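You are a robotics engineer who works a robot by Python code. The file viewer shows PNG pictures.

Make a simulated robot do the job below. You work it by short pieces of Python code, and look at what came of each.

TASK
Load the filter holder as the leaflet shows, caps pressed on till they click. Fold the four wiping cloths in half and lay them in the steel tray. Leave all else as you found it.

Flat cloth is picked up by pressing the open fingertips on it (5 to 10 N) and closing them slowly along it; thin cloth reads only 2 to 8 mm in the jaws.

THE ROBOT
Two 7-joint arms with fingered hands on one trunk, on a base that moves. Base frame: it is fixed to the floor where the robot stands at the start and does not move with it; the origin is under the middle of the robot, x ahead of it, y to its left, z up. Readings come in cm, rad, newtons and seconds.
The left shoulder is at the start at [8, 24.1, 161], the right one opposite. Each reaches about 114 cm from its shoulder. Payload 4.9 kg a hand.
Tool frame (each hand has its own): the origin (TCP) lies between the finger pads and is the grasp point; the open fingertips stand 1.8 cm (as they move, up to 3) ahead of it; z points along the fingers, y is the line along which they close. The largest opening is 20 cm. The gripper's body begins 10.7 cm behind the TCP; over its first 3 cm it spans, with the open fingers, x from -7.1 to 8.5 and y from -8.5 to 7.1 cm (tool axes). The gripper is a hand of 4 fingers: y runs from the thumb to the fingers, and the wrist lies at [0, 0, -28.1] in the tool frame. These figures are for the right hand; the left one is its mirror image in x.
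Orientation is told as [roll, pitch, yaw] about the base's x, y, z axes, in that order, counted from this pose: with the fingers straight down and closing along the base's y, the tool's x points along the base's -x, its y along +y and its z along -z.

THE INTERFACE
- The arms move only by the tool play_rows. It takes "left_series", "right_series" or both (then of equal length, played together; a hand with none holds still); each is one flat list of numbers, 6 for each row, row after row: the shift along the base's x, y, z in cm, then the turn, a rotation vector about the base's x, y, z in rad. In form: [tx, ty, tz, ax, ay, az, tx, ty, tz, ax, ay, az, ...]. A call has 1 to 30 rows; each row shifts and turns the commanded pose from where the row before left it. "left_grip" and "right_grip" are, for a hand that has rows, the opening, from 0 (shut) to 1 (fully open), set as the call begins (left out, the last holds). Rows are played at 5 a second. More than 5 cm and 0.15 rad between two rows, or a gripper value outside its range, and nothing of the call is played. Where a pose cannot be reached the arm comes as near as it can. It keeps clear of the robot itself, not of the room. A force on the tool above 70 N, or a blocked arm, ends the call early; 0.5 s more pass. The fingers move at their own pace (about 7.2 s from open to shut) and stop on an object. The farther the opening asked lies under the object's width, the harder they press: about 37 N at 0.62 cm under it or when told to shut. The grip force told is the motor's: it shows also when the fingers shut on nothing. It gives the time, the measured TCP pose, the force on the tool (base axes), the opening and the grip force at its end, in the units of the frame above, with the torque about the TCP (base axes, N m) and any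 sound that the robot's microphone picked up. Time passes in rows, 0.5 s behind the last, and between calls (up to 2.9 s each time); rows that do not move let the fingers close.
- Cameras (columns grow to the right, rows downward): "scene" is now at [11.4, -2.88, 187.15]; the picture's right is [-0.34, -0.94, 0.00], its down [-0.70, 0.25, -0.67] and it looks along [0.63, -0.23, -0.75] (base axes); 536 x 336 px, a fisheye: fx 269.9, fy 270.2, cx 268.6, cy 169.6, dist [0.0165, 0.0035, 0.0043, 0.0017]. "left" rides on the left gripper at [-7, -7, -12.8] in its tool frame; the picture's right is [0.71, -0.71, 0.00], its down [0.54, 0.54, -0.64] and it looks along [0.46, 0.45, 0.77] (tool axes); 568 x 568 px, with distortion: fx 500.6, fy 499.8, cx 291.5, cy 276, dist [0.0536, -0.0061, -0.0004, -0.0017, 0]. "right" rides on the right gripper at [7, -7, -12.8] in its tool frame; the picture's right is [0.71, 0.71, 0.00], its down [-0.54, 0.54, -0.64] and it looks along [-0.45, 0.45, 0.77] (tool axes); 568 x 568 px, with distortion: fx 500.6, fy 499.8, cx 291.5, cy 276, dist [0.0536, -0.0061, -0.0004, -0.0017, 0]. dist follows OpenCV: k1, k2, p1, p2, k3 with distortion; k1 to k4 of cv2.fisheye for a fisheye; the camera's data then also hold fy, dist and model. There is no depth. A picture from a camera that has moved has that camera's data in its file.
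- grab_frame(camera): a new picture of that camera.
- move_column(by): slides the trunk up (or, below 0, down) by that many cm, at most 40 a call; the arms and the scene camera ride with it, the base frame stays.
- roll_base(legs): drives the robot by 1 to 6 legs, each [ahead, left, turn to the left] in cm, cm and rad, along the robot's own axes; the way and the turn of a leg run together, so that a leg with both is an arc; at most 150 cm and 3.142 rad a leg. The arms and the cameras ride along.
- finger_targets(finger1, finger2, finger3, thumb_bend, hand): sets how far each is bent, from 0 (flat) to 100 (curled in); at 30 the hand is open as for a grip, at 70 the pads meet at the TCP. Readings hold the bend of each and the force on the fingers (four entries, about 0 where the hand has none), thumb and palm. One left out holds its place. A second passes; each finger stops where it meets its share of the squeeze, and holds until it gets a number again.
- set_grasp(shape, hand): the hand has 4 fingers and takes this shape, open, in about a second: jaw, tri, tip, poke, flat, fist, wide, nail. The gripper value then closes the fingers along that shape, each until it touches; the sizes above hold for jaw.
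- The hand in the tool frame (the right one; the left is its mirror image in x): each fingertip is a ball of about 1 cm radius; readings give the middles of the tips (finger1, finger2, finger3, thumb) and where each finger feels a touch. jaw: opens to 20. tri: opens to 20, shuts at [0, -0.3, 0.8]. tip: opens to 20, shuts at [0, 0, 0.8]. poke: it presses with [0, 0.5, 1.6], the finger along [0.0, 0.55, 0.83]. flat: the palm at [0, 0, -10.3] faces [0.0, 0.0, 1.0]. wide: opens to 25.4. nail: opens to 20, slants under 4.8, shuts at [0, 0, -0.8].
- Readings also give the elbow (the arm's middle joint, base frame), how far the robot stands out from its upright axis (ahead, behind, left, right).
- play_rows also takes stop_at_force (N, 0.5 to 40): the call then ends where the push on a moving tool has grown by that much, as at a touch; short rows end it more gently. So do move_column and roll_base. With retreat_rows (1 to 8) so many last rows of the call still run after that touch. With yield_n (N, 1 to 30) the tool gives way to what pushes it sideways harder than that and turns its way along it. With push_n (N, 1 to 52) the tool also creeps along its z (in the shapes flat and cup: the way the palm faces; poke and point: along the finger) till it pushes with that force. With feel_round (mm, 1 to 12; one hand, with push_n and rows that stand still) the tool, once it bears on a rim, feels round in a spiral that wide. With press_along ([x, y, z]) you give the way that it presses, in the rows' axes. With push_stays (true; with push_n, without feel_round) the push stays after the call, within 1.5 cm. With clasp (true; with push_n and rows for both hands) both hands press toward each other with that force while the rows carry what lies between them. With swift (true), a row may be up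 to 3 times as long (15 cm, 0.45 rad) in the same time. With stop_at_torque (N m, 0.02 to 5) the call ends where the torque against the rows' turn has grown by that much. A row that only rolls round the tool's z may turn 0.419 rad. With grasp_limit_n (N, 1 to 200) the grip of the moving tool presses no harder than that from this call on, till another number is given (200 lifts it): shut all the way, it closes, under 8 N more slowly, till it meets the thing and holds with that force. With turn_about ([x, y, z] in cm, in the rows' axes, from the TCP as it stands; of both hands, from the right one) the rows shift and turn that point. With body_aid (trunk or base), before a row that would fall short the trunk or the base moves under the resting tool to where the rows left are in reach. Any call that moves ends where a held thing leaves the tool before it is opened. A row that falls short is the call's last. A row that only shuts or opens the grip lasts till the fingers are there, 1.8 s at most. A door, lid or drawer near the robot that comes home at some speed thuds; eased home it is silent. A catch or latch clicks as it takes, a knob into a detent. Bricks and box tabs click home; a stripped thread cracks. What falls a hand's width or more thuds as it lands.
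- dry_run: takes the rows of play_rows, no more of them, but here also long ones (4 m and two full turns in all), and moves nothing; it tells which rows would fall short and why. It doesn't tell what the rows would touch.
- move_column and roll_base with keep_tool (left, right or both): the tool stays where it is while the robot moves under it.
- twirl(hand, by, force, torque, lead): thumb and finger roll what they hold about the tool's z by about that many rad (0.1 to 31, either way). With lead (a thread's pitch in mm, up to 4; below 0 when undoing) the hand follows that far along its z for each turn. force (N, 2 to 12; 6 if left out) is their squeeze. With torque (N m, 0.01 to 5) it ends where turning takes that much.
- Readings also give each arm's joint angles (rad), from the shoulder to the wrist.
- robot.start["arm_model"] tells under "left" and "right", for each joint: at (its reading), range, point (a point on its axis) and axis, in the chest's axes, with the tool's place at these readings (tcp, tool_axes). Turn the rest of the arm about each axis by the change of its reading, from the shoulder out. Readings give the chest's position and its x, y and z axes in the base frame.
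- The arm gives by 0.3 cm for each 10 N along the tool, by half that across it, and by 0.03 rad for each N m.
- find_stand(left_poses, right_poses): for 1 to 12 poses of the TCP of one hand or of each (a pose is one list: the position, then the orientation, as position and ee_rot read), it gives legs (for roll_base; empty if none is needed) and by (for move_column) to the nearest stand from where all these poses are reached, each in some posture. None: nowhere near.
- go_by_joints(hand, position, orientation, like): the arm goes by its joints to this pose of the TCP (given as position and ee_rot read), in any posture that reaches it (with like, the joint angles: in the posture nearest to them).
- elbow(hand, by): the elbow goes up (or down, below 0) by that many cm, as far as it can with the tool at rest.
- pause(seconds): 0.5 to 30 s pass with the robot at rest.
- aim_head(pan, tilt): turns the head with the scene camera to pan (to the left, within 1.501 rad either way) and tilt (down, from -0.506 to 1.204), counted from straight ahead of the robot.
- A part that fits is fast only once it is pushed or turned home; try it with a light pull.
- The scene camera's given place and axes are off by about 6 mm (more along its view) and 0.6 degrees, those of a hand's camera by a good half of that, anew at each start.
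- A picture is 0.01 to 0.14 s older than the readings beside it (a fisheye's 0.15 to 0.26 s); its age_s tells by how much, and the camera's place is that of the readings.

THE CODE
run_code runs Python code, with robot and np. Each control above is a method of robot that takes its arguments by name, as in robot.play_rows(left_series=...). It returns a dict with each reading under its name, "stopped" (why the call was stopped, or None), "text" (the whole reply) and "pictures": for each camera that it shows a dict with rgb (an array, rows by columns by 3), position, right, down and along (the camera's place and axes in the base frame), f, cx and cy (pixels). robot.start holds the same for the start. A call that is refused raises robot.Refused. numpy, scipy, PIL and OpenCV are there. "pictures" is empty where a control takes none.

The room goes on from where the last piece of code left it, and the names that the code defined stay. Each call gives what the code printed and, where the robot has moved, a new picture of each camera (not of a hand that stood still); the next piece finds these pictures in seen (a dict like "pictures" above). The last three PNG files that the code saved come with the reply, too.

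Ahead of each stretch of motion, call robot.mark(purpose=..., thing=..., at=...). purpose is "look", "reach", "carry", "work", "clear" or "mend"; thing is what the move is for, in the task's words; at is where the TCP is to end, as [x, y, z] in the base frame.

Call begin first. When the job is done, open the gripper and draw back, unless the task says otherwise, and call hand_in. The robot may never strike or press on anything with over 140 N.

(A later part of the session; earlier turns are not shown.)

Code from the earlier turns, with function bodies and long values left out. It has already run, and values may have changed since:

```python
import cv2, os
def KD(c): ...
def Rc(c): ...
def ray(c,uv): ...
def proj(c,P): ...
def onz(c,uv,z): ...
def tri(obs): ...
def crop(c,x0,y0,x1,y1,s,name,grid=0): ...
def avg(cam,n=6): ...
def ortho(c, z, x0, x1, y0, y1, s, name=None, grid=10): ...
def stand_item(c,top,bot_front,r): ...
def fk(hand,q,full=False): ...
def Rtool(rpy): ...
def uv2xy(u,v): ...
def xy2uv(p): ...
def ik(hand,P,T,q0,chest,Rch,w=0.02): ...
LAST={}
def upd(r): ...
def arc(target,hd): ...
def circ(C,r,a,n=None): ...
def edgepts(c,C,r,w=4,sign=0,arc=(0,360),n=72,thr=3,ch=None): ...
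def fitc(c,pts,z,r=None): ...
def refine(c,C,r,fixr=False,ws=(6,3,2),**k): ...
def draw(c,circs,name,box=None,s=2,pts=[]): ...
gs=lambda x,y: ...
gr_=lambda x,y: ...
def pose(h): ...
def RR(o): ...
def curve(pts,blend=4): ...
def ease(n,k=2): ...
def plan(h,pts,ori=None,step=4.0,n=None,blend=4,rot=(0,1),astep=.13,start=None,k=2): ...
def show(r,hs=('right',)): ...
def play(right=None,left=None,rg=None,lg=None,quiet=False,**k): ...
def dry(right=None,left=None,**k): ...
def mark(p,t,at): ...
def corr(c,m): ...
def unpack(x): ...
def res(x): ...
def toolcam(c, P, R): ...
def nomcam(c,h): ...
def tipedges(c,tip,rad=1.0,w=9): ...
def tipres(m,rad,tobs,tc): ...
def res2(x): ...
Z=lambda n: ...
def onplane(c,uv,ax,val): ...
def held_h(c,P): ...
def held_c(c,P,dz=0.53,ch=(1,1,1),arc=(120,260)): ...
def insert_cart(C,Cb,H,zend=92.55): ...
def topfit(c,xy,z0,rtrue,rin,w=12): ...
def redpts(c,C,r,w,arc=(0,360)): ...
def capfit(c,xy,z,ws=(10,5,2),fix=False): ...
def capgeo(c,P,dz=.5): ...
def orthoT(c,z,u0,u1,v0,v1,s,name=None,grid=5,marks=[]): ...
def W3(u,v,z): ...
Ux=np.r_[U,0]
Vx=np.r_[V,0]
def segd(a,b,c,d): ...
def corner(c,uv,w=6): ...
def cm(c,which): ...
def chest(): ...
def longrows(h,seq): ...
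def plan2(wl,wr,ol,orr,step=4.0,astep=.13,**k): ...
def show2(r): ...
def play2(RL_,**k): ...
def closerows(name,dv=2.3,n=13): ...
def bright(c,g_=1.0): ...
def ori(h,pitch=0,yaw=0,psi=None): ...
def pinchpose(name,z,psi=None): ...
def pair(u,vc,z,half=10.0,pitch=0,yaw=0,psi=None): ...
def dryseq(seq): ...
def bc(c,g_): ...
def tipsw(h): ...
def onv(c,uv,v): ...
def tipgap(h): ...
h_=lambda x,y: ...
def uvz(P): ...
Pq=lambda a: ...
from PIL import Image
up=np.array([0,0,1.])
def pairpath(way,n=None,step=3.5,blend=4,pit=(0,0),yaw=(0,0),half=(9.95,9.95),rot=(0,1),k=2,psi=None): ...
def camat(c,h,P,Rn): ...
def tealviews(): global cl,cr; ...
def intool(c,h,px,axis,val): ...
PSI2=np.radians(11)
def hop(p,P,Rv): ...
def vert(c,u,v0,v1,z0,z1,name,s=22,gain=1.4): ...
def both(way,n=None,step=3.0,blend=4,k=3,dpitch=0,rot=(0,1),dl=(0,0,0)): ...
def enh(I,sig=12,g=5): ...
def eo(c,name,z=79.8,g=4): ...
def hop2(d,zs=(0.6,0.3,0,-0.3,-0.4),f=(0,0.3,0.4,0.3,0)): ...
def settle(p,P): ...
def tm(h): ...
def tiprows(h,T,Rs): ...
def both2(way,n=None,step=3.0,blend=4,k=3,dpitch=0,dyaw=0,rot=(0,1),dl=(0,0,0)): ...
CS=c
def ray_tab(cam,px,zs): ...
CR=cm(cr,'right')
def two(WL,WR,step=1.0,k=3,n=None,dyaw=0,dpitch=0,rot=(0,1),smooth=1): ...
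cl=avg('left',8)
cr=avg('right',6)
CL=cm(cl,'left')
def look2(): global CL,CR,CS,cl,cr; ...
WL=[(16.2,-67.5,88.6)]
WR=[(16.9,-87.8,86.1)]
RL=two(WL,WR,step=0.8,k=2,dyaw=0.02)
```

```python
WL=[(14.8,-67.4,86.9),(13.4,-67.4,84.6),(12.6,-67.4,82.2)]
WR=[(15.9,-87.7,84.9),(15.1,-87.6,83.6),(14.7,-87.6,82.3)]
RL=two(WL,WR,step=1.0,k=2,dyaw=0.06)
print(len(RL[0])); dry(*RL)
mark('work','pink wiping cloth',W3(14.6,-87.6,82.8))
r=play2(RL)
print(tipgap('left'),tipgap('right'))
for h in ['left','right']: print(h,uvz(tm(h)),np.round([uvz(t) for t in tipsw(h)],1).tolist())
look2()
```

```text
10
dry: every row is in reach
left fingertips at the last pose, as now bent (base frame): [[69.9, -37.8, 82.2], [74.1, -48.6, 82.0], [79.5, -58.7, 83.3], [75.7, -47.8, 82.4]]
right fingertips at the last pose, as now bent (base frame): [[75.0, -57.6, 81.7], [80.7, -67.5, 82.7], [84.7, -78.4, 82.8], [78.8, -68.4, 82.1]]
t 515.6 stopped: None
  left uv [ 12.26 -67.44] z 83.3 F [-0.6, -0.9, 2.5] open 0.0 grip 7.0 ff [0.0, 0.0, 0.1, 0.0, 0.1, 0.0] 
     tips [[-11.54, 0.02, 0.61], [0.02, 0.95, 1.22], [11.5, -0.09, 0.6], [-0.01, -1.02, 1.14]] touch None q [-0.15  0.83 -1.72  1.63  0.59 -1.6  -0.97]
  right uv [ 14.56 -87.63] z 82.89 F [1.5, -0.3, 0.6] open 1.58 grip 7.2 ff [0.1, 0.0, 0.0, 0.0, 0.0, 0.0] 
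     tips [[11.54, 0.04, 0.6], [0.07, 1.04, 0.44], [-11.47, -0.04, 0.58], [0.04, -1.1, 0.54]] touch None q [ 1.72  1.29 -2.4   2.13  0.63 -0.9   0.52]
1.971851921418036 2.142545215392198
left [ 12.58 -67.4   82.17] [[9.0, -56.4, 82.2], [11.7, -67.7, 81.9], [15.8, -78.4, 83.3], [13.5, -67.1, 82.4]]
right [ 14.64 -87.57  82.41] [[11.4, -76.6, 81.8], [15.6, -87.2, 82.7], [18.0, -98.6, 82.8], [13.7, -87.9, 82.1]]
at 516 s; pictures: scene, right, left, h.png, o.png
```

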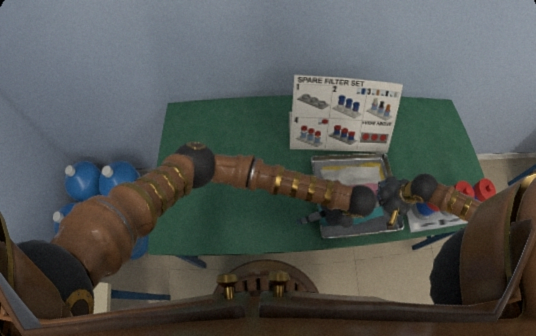

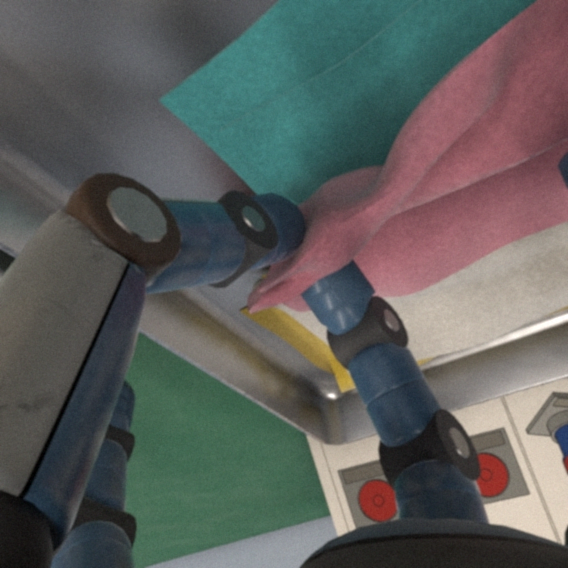

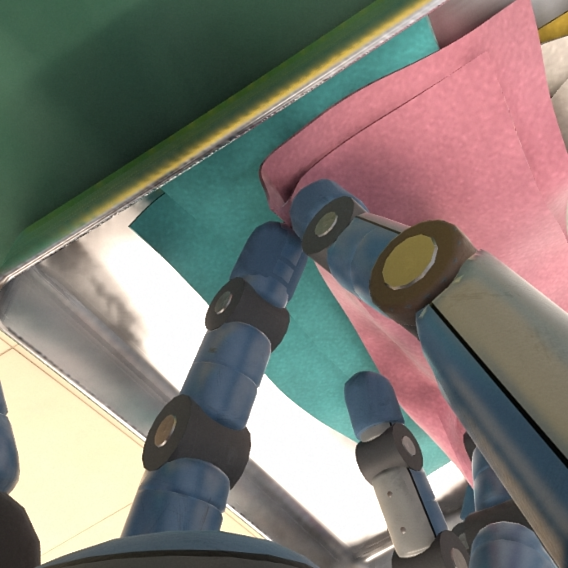

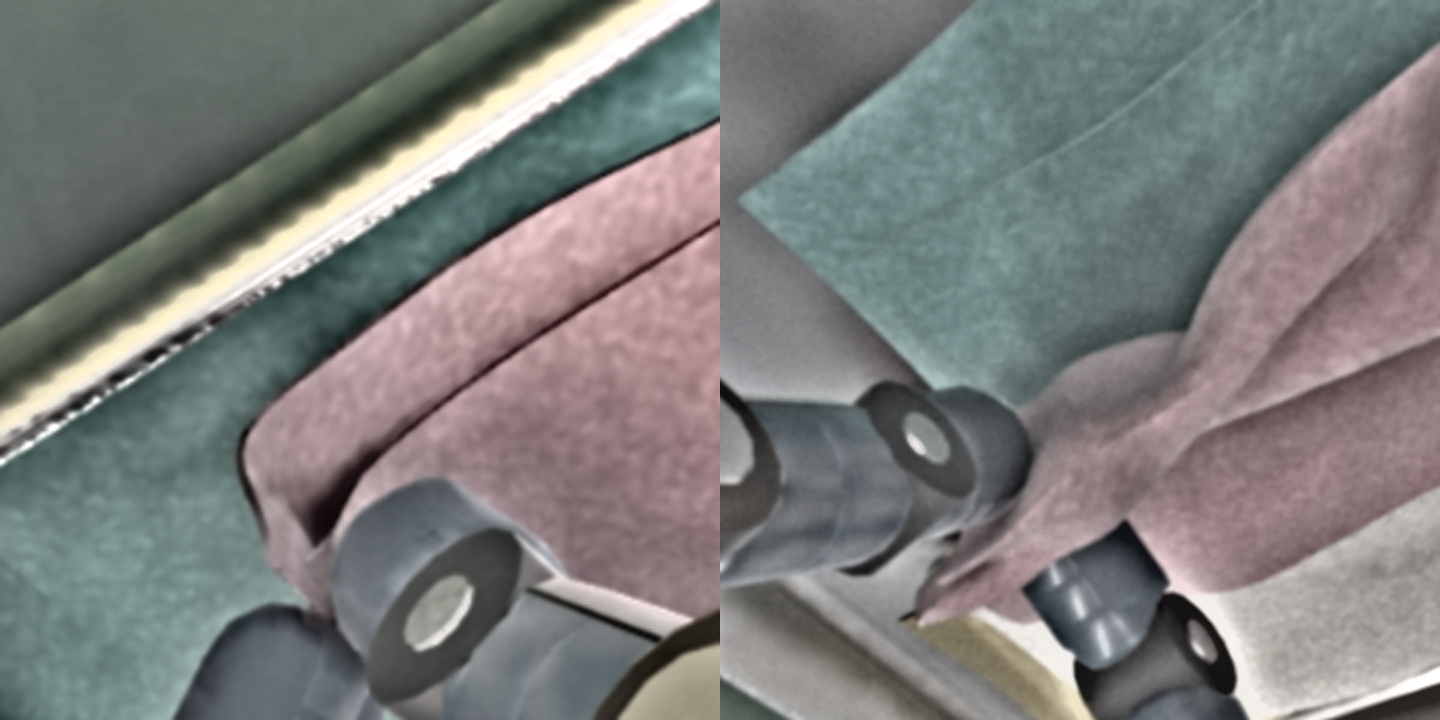

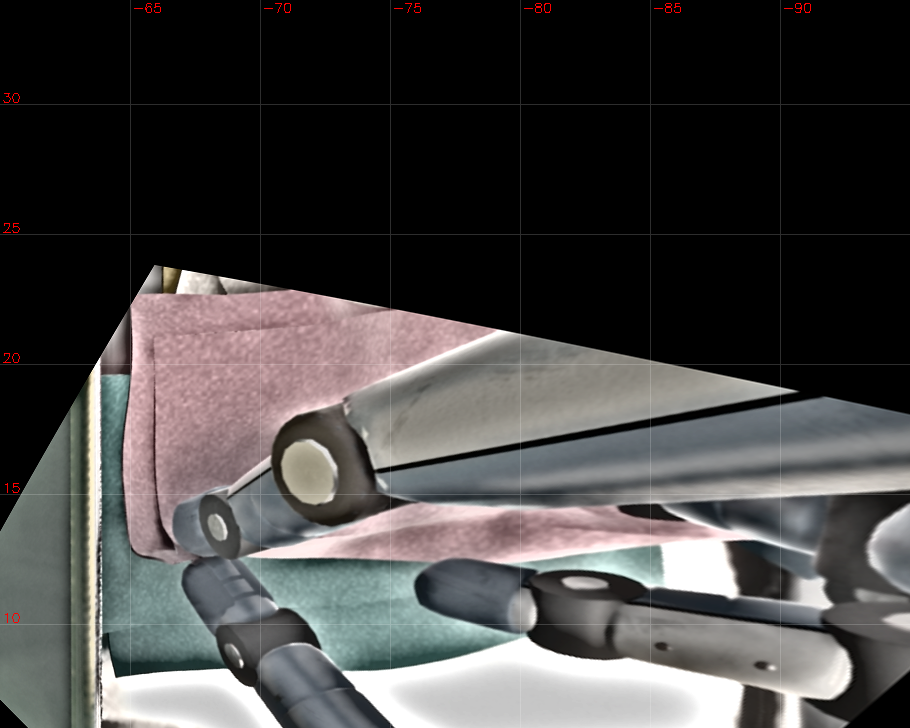

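```python
cr=avg('right',12); CR=cm(cr,'right'); F=enh(cr['rgb'],g=4)
c2=dict(CR); c2['rgb']=F
orthoT(c2,81,6,34,-97,-68,30,'o.png')
Image.fromarray(cv2.resize(F[100:380,220:568],None,fx=3.4,fy=3.4,interpolation=cv2.INTER_CUBIC)).save('h.png')
CS=cm(avg('scene',8),'scene'); orthoT(CS,80.7,0,38,-100,-58,22,'s.png')
print(uvz(CR['position']))
```

```text
[  2.89 -83.39  93.05]
at 516 s; pictures: o.png, h.png, s.png
```

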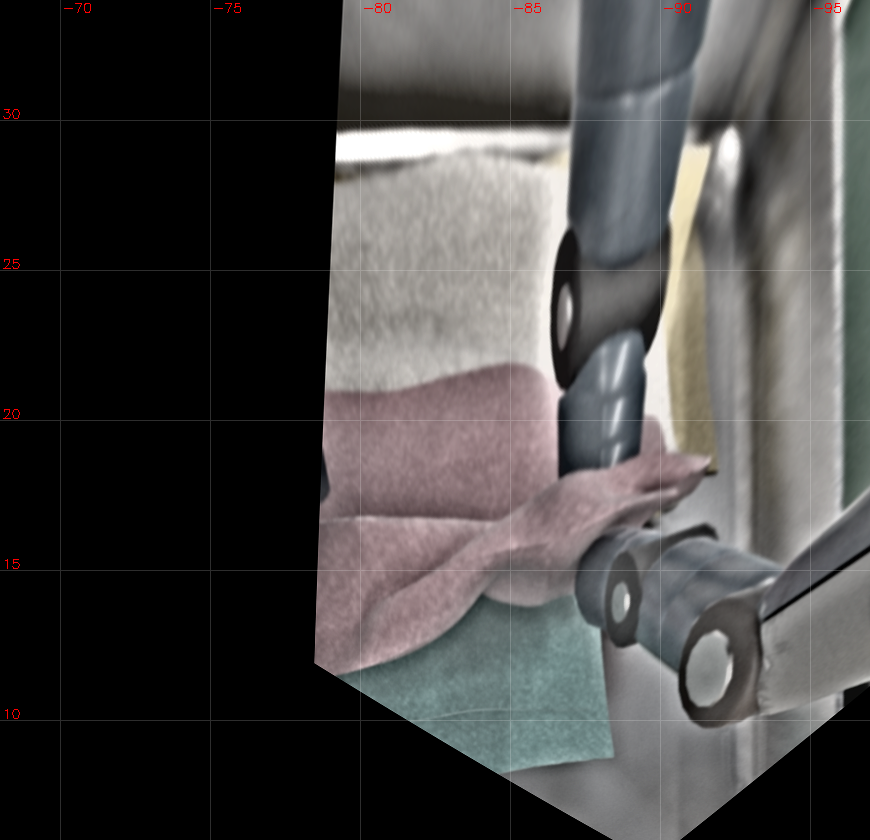

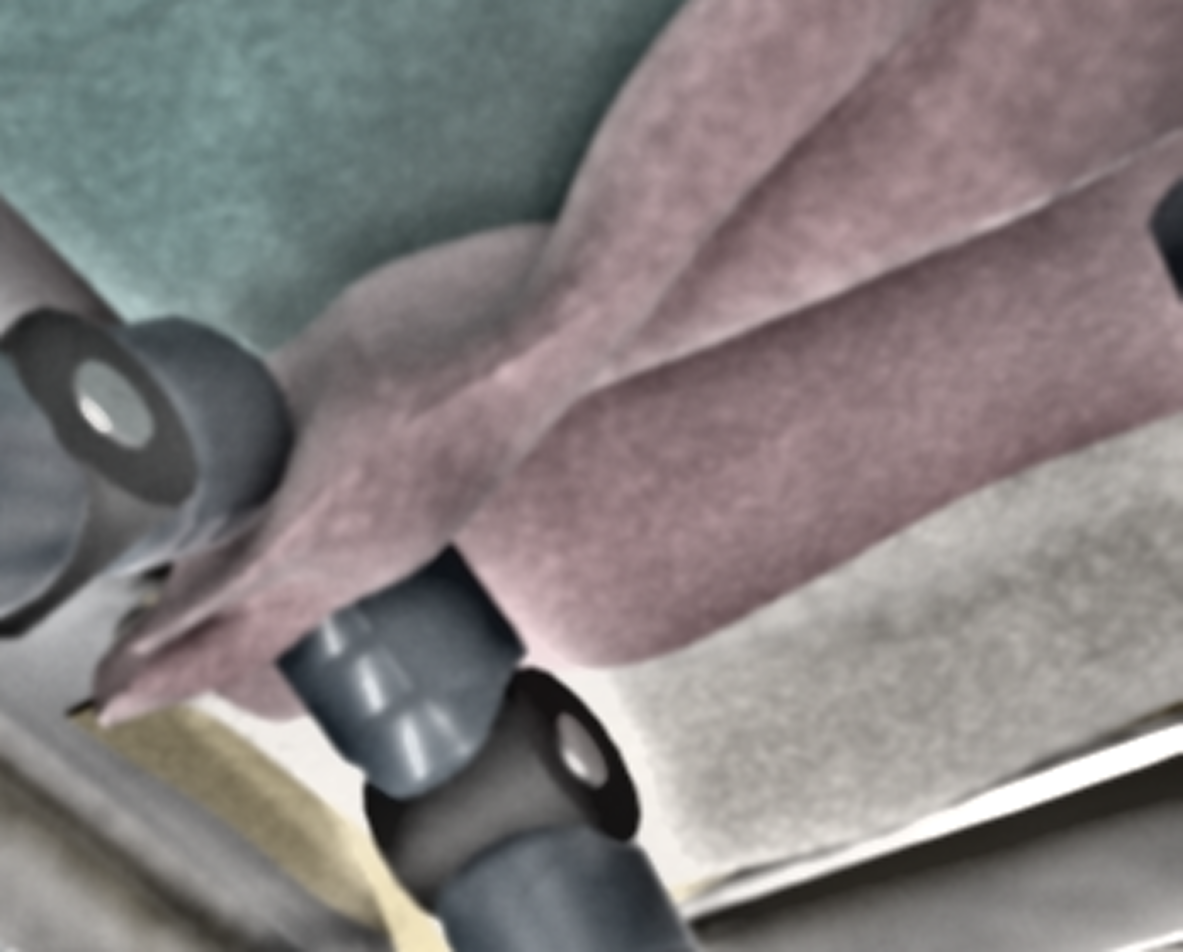

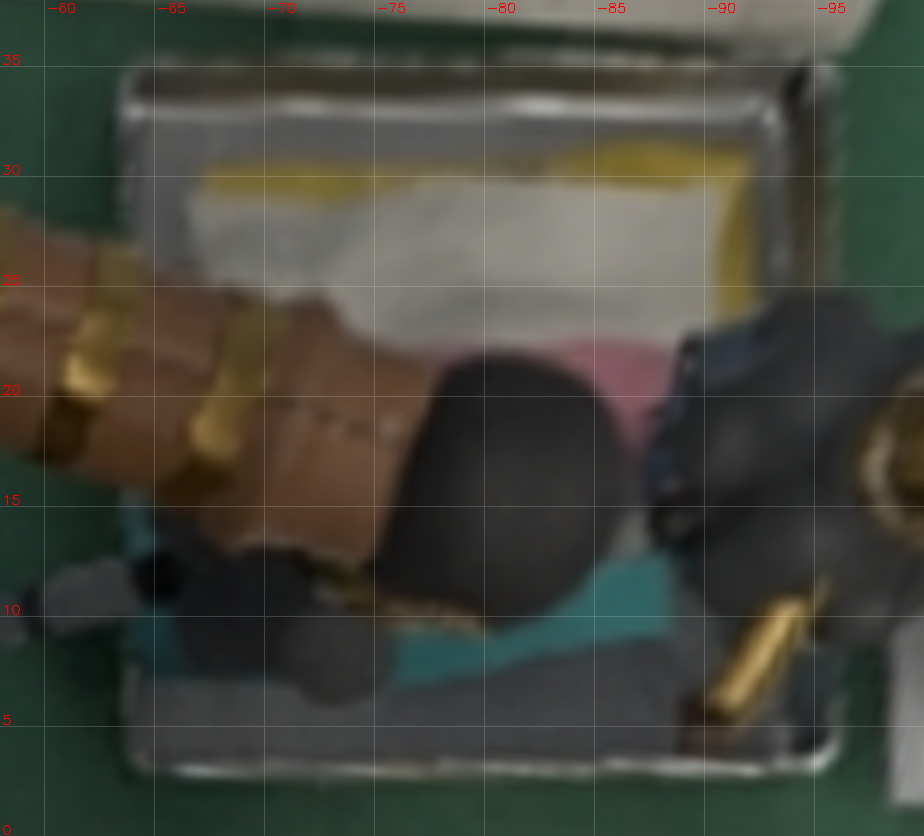

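```python
def rows_uvz(L):
    return np.array([np.r_[a*Ux+b*Vx+c_*up,0,0,0] for a,b,c_ in L])
Rr=[(-.25,0,0),(-.45,.05,0),(-.55,.1,-.1),(-.6,.15,-.1),(-.6,.15,0),(-.6,.15,0),(-.55,.15,0),(-.45,.2,.3),(-.35,.3,.9),(-.2,.6,1.6),(0,.9,2.2),(.3,1.0,2.5),(.6,.8,2.2),(.6,.5,1.5),(.3,.2,.6)]
Lr=[(-.2,0,0),(-.3,0,0),(-.3,0,0),(-.3,0,0),(-.3,0,0),(-.25,0,0),(-.2,.05,0),(-.2,.2,.3),(-.2,.3,.9),(-.1,.6,1.6),(0,.9,2.2),(.3,1.0,2.5),(.6,.8,2.2),(.6,.5,1.5),(.3,.2,.6)]
RL=(rows_uvz(Rr),rows_uvz(Lr)); dry(*RL)
mark('clear','pink wiping cloth',pose('right')[0]+RL[0][:,:3].sum(0))
r=play2(RL,rg=3.8,lg=3.8)
for h in ['left','right']: print(h,uvz(tm(h)),np.round([uvz(t) for t in tipsw(h)],1).tolist())
cl=avg('left',8); cr=avg('right',8); CL=cm(cl,'left'); CR=cm(cr,'right')
c2=dict(CL); c2['rgb']=enh(cl['rgb'],g=4); orthoT(c2,80.5,2,36,-97,-60,24,'o.png')
c2=dict(CR); c2['rgb']=enh(cr['rgb'],g=4); orthoT(c2,80.5,2,36,-97,-60,24,'o2.png')
```

```text
dry: every row is in reach
left fingertips at the last pose, as now bent (base frame): [[68.7, -33.4, 94.0], [72.9, -44.2, 93.8], [78.3, -54.3, 95.1], [74.5, -43.4, 94.2]]
right fingertips at the last pose, as now bent (base frame): [[71.4, -52.7, 93.3], [77.1, -62.8, 94.3], [81.1, -73.6, 94.4], [75.3, -63.6, 93.7]]
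t 519.2 stopped: None
  left uv [ 11.71 -62.91] z 95.12 F [0.0, -0.5, 0.7] open 3.81 grip 0.1 ff [0.1, 0.0, 0.1, 0.0, 0.0, 0.1] 
     tips [[-14.6, 0.0, -1.25], [-0.03, 2.92, 0.9], [14.62, -0.04, -1.27], [-0.08, -2.94, 0.79]] touch None q [-0.04  0.94 -1.7   1.94  0.71 -1.81 -0.9 ]
  right uv [ 11.76 -82.48] z 94.46 F [-0.3, -1.3, -0.6] open 3.87 grip 0.0 ff [0.0, 0.1, 0.0, 0.0, 0.0, 0.0] 
     tips [[14.58, 0.01, -1.35], [-0.03, 2.85, 0.79], [-14.59, -0.02, -1.3], [0.03, -2.78, 0.7]] touch None q [ 1.72  1.44 -2.33  2.45  0.66 -1.06  0.69]
left [ 11.91 -62.83  94.3 ] [[7.2, -49.0, 95.7], [9.2, -63.7, 93.5], [15.6, -76.9, 97.0], [14.6, -62.0, 95.1]]
right [ 11.97 -82.45  93.75] [[7.2, -68.6, 95.1], [14.6, -81.7, 94.4], [15.6, -96.5, 96.4], [9.3, -83.2, 93.1]]
at 519 s; pictures: scene, right, left, o.png, o2.png
```

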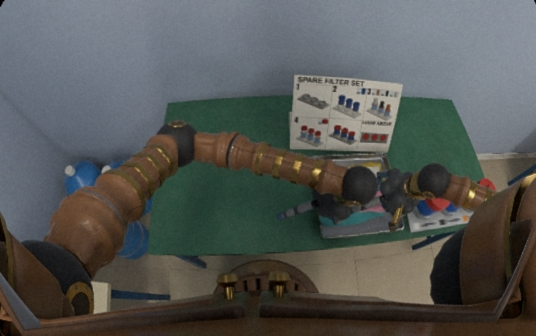

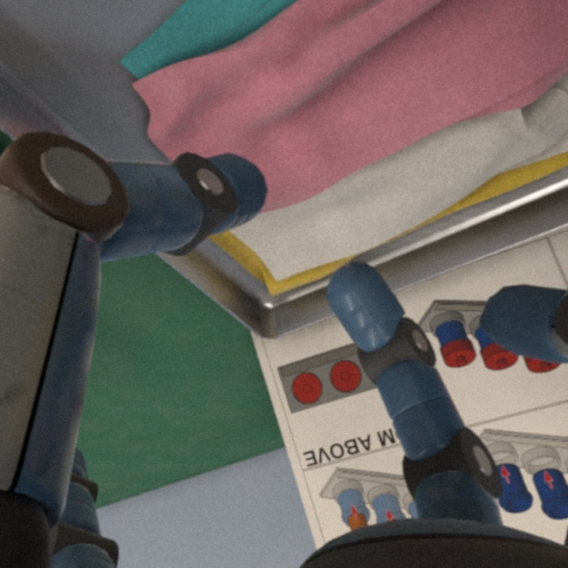

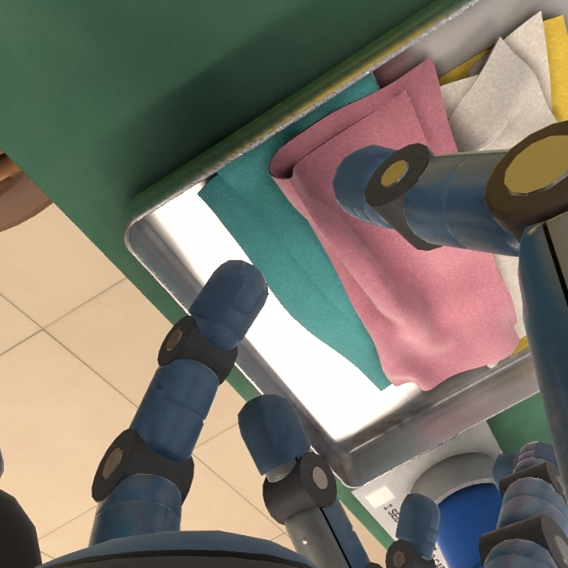

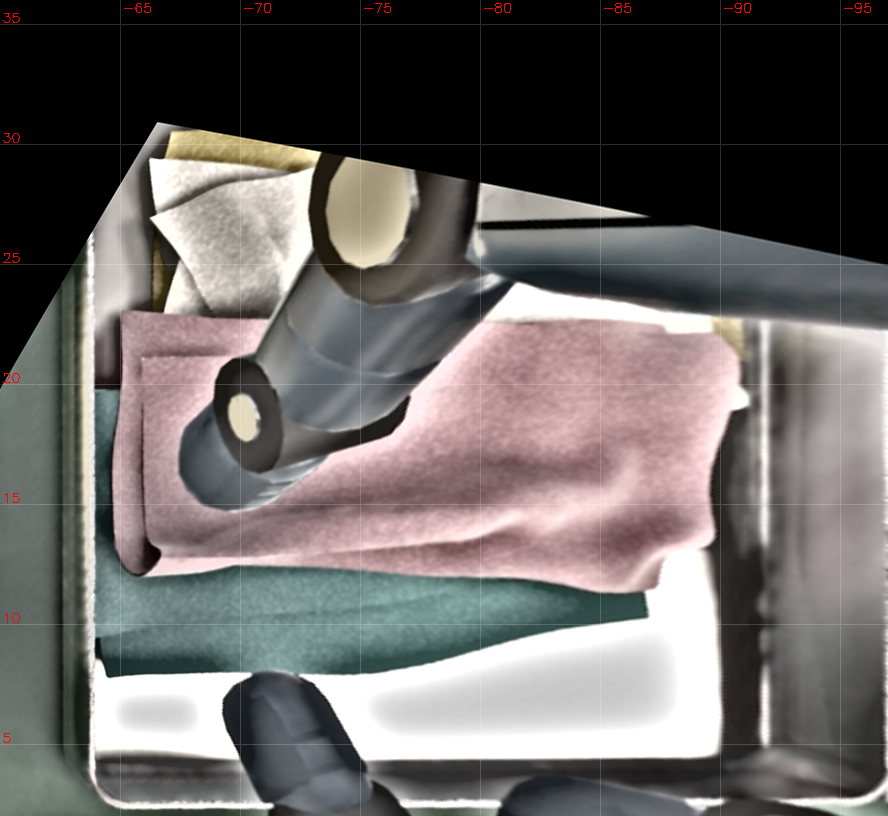

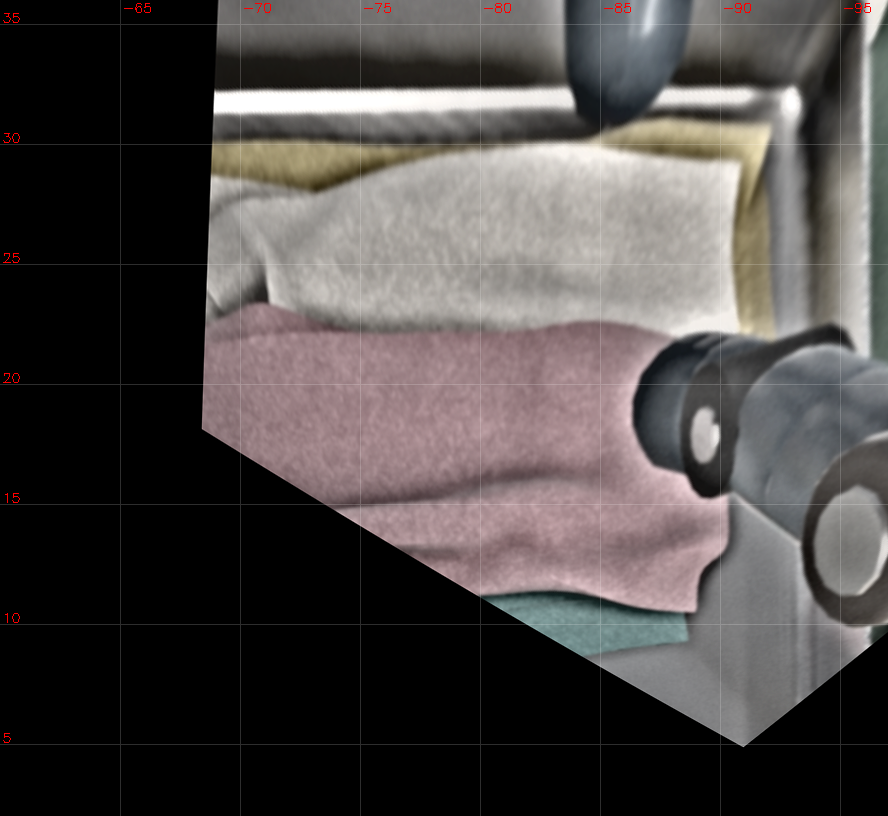

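```python
S=robot.start
for h in ['left','right']:
    print(h,'start',S[h+'_position'],uvz(np.array(S[h+'_position'])),S.get(h+'_ee_rot'),'now',pose(h)[0],LAST.get(h+'_ee_rot'),'elbow',LAST.get(h+'_elbow'))
print([k for k in LAST.keys()])
wl=[W3(10,-56,101),W3(4,-28,110)]; wr=[W3(10,-78,102),W3(2,-62,111)]
RL=plan2(wl,wr,ori('left',-0.25,0,PSI2),ori('right',-0.25,0,PSI2),step=4.0)
print(len(RL[0])); dry(*RL)
```

```text
left start [49.69, 2.27, 97.66] [ -5.31 -13.93  97.66] [0.0, 0.0, 0.0] now [ 73.37 -43.86  95.12] [-0.25, 0.044, 2.004] elbow [74.1, -4.7, 120.0]
right start [42.79, -52.53, 102.04] [-19.78 -67.23 102.04] [0.0, 0.0, 0.0] now [ 76.15 -63.23  94.46] [0.244, -0.045, -1.138] elbow [47.3, -96.0, 138.2]
['stopped', 'clock', 'left_position', 'left_ee_rot', 'left_wrist_force', 'left_ft_torque', 'left_opening', 'left_grip_force', 'left_shape', 'left_bend', 'left_finger forces', 'left_fingertips', 'left_joint angles', 'left_elbow', 'right_position', 'right_ee_rot', 'right_wrist_force', 'right_ft_torque', 'right_opening', 'right_grip_force', 'right_shape', 'right_bend', 'right_finger forces', 'right_fingertips', 'right_joint angles', 'right_elbow', 'trunk travel left (down, up)', 'robot x, y, heading', 'stands out', 'chest position', 'chest axes', 'head pan, tilt', 'arm_model', "left joints allow a turn about the tool's z of", "right joints allow a turn about the tool's z of", 'left_mean force', 'right_mean force', 'right_touch', 'stopped in row 11 (right hand)', 'stopped in row 8 (right hand)', 'stopped in row 9 (right hand)', 'heard', 'stopped in row 2 (right hand)', 'right hand out of reach, approached as far as the arm can', 'stopped in row 10 (right hand)', 'stopped in row 4 (left hand)', 'left_touch', 'stopped in row 3 (right hand)', 'stopped in row 1 (left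 hand)', 'stopped in row 3 (left hand)', 'stopped in row 1 (right hand)']
12
dry: left hand would fall short: row 8, 9, 10, 11, 12 (row 8: joint 4 at its end (1 is at the shoulder); short by 3.5 cm and 0.017 rad; the last pose is in reach with the trunk moved by 20.0 cm; with body_aid the robot looks for a place from which the rows are in reach)
right hand would fall short: row 3, 4, 5, 6, 7, 8, 9, 10, 11, 12 (row 3: joint 4 at its end (1 is at the shoulder); short by 0.5 cm and 0.0 rad; the last pose is in reach with the trunk moved by 25.0 cm; with body_aid the robot looks for a place from which the rows are in reach)
left fingertips at the last pose, as now bent (base frame): [[55.9, 3.4, 110.5], [58.4, -11.3, 108.5], [65.2, -24.2, 112.0], [63.7, -9.4, 109.9]]
right fingertips at the last pose, as now bent (base frame): [[58.6, -30.5, 111.5], [66.4, -43.3, 110.9], [68.0, -58.1, 112.9], [61.3, -45.2, 109.5]]
at 519 s; pictures: scene
```

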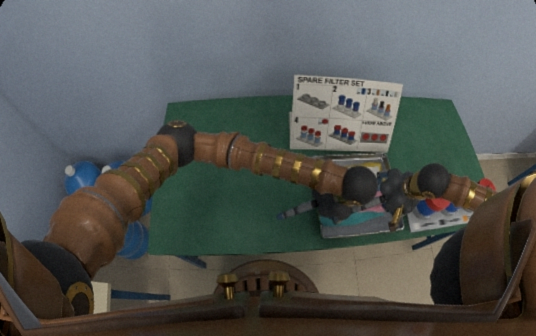

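```python
wl=[W3(14,-54,101),W3(19,-26,106)]; wr=[W3(15,-78,100),W3(21,-66,107)]
RL=plan2(wl,wr,ori('left',-0.35,0,PSI2),ori('right',-0.35,0,PSI2),step=4.0)
t=robot.dry_run(right_series=[float(x) for x in RL[0].ravel()],left_series=[float(x) for x in RL[1].ravel()])['text']; print(len(RL[0]),t)
if t.startswith('every row is in reach'):
    mark('clear','pink wiping cloth',W3(21,-66,107))
    r=play2(RL,rg=11,lg=11)
    CS=cm(avg('scene',10),'scene'); Image.fromarray(CS['rgb']).resize((1340,840),Image.LANCZOS).save('s.png')
    orthoT(CS,80.3,-2,42,-140,-56,14,'o.png')
```

```text
12 left hand would fall short: row 10, 11, 12 (row 10: joint 4 at its end (1 is at the shoulder); short by 0.9 cm and 0.0 rad; the last pose is in reach with the trunk moved by 5.0 cm; with body_aid the robot looks for a place from which the rows are in reach)
right hand would fall short: row 7, 8, 10 (row 7: joint 4 at its end (1 is at the shoulder); short by 1.2 cm and 0.017 rad; the last pose is in reach with the trunk moved by 5.0 cm; with body_aid the robot looks for a place from which the rows are in reach)
left fingertips at the last pose, as now bent (base frame): [[70.4, 7.5, 106.3], [73.1, -7.2, 104.3], [79.6, -20.2, 108.3], [78.3, -5.3, 106.3]]
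right fingertips at the last pose, as now bent (base frame): [[77.9, -31.9, 107.2], [85.8, -44.7, 107.2], [87.2, -59.5, 109.2], [80.8, -46.5, 105.3]]
at 519 s; pictures: scene
```

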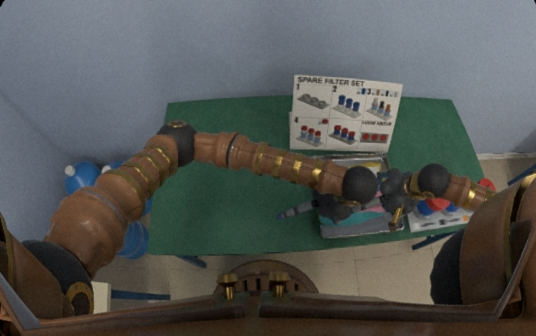

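```python
ok=None
for (lu,lz,ru,rz,p) in [(22,104,24,105,-0.25),(24,104,26,105,-0.2),(25,103,27,104,-0.1)]:
    wl=[W3(15,-54,100),W3(lu,-26,lz)]; wr=[W3(17,-79,99),W3(ru,-68,rz)]
    RL=plan2(wl,wr,ori('left',p,0,PSI2),ori('right',p,0,PSI2),step=4.0)
    t=robot.dry_run(right_series=[float(x) for x in RL[0].ravel()],left_series=[float(x) for x in RL[1].ravel()])['text']; print(len(RL[0]),t)
    if t.startswith('every row is in reach'): ok=(ru,rz); break
if ok:
    mark('clear','pink wiping cloth',W3(ok[0],-68,ok[1]))
    r=play2(RL,rg=11,lg=11)
    CS=cm(avg('scene',10),'scene'); Image.fromarray(CS['rgb']).resize((1340,840),Image.LANCZOS).save('s.png')
    orthoT(CS,80.3,-2,42,-140,-56,14,'o.png')
```

```text
12 every row is in reach
left fingertips at the last pose, as now bent (base frame): [[73.4, 7.9, 104.6], [75.9, -6.8, 102.6], [82.7, -19.8, 106.0], [81.2, -5.0, 104.0]]
right fingertips at the last pose, as now bent (base frame): [[81.2, -33.4, 105.5], [89.0, -46.2, 104.9], [90.6, -61.0, 106.9], [83.9, -48.1, 103.5]]
t 522.7 stopped: None
  left uv [ 21.93 -25.96] z 104.04 F [-0.2, -1.3, 1.7] open 10.85 grip 0.0 ff [0.0, 0.0, 0.0, 0.1, 0.0, 0.0] 
     tips [[-14.6, 0.0, -1.25], [0.04, 6.43, 0.8], [14.62, -0.04, -1.27], [0.0, -6.38, 0.81]] touch None q [ 0.96  1.41 -1.98  2.47  0.89 -1.45 -1.35]
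  right uv [ 24.02 -67.98] z 104.94 F [1.2, 0.3, 0.1] open 11.01 grip 0.0 ff [0.0, 0.1, 0.0, 0.0, 0.1, 0.0] 
     tips [[14.58, 0.01, -1.35], [0.0, 6.36, 0.85], [-14.59, -0.02, -1.3], [-0.02, -6.45, 0.79]] touch None q [ 1.22  1.34 -1.91  2.44  0.92 -1.46  1.09]
at 523 s; pictures: scene, right, left, s.png, o.png
```

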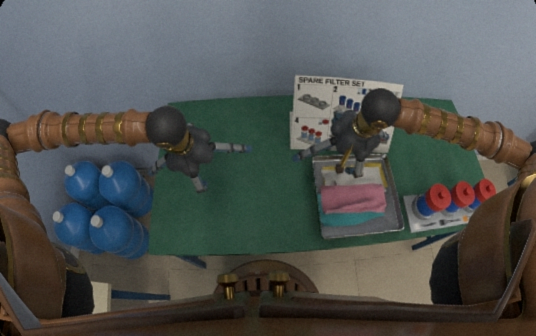

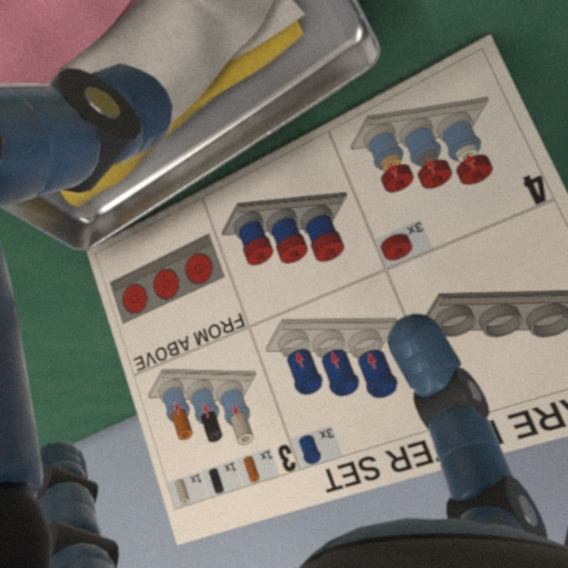

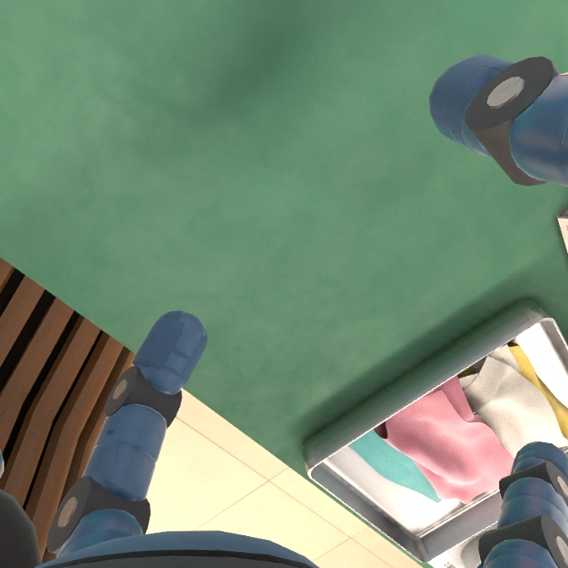

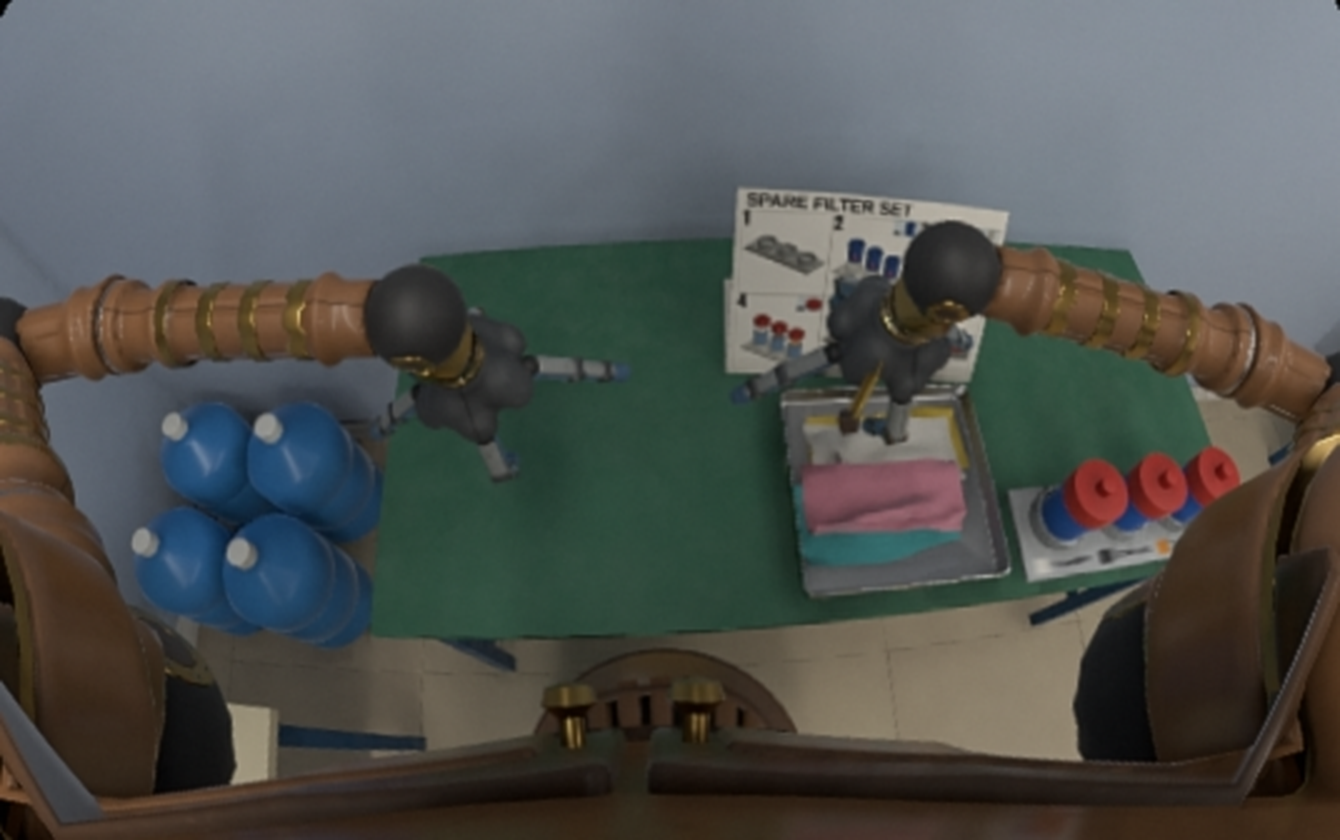

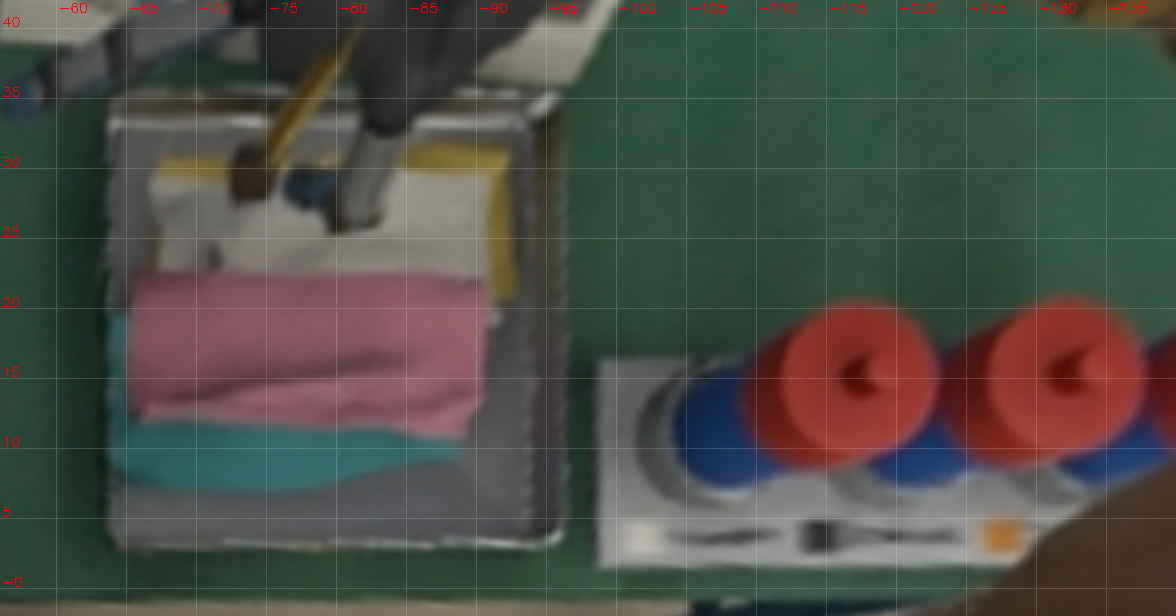

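```python
c0=cm(robot.start['pictures']['scene'],'scene')
A=orthoT(c0,78.3,-8,62,-150,5,7); B=orthoT(CS,78.3,-8,62,-150,5,7)
Image.fromarray(np.clip(np.vstack([A,B])*1.3,0,255).astype(np.uint8)).save('cmp.png')
Image.fromarray(np.hstack([c0['rgb'],CS['rgb']])).resize((1608,504),Image.LANCZOS).save('cmp2.png')
```

```text
at 523 s; pictures: cmp.png, cmp2.png
```

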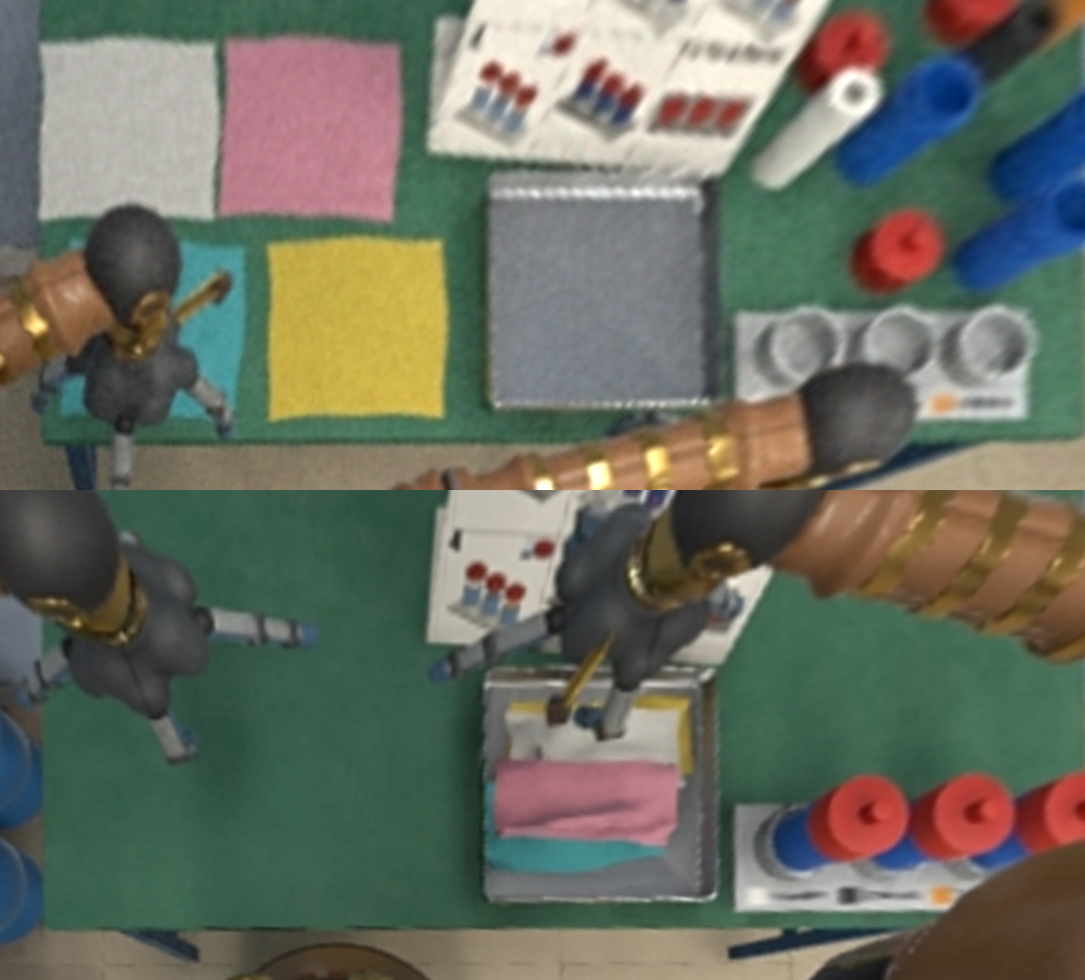

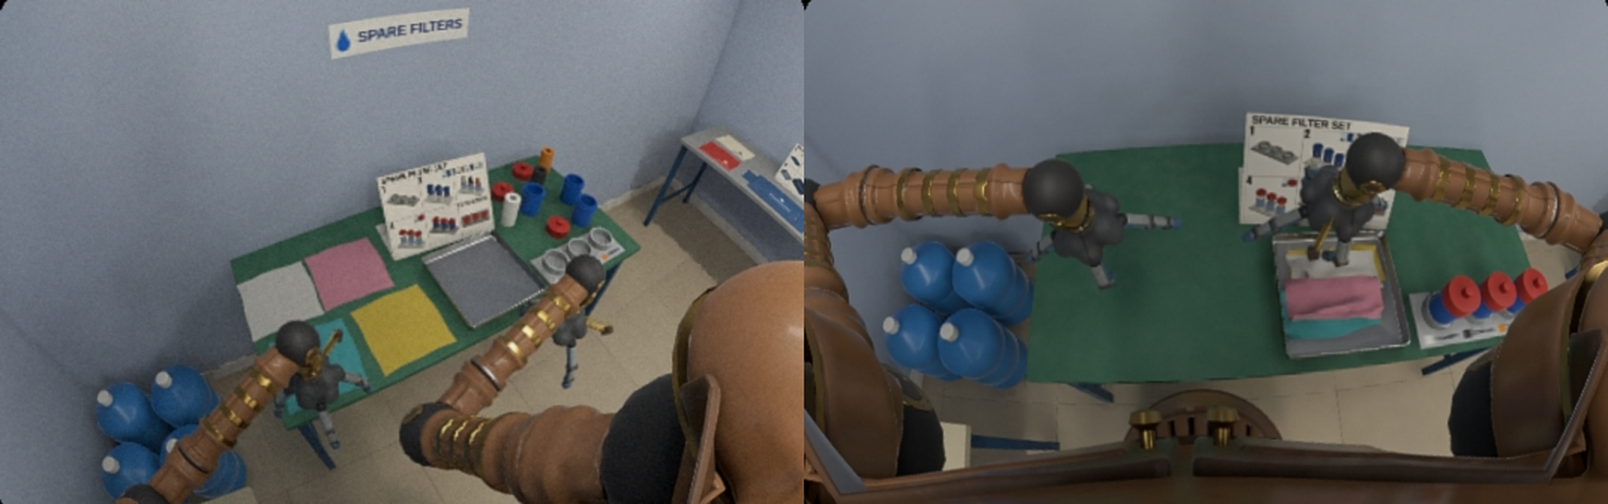

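Request:
hand_in()

```text
Handed in.
```

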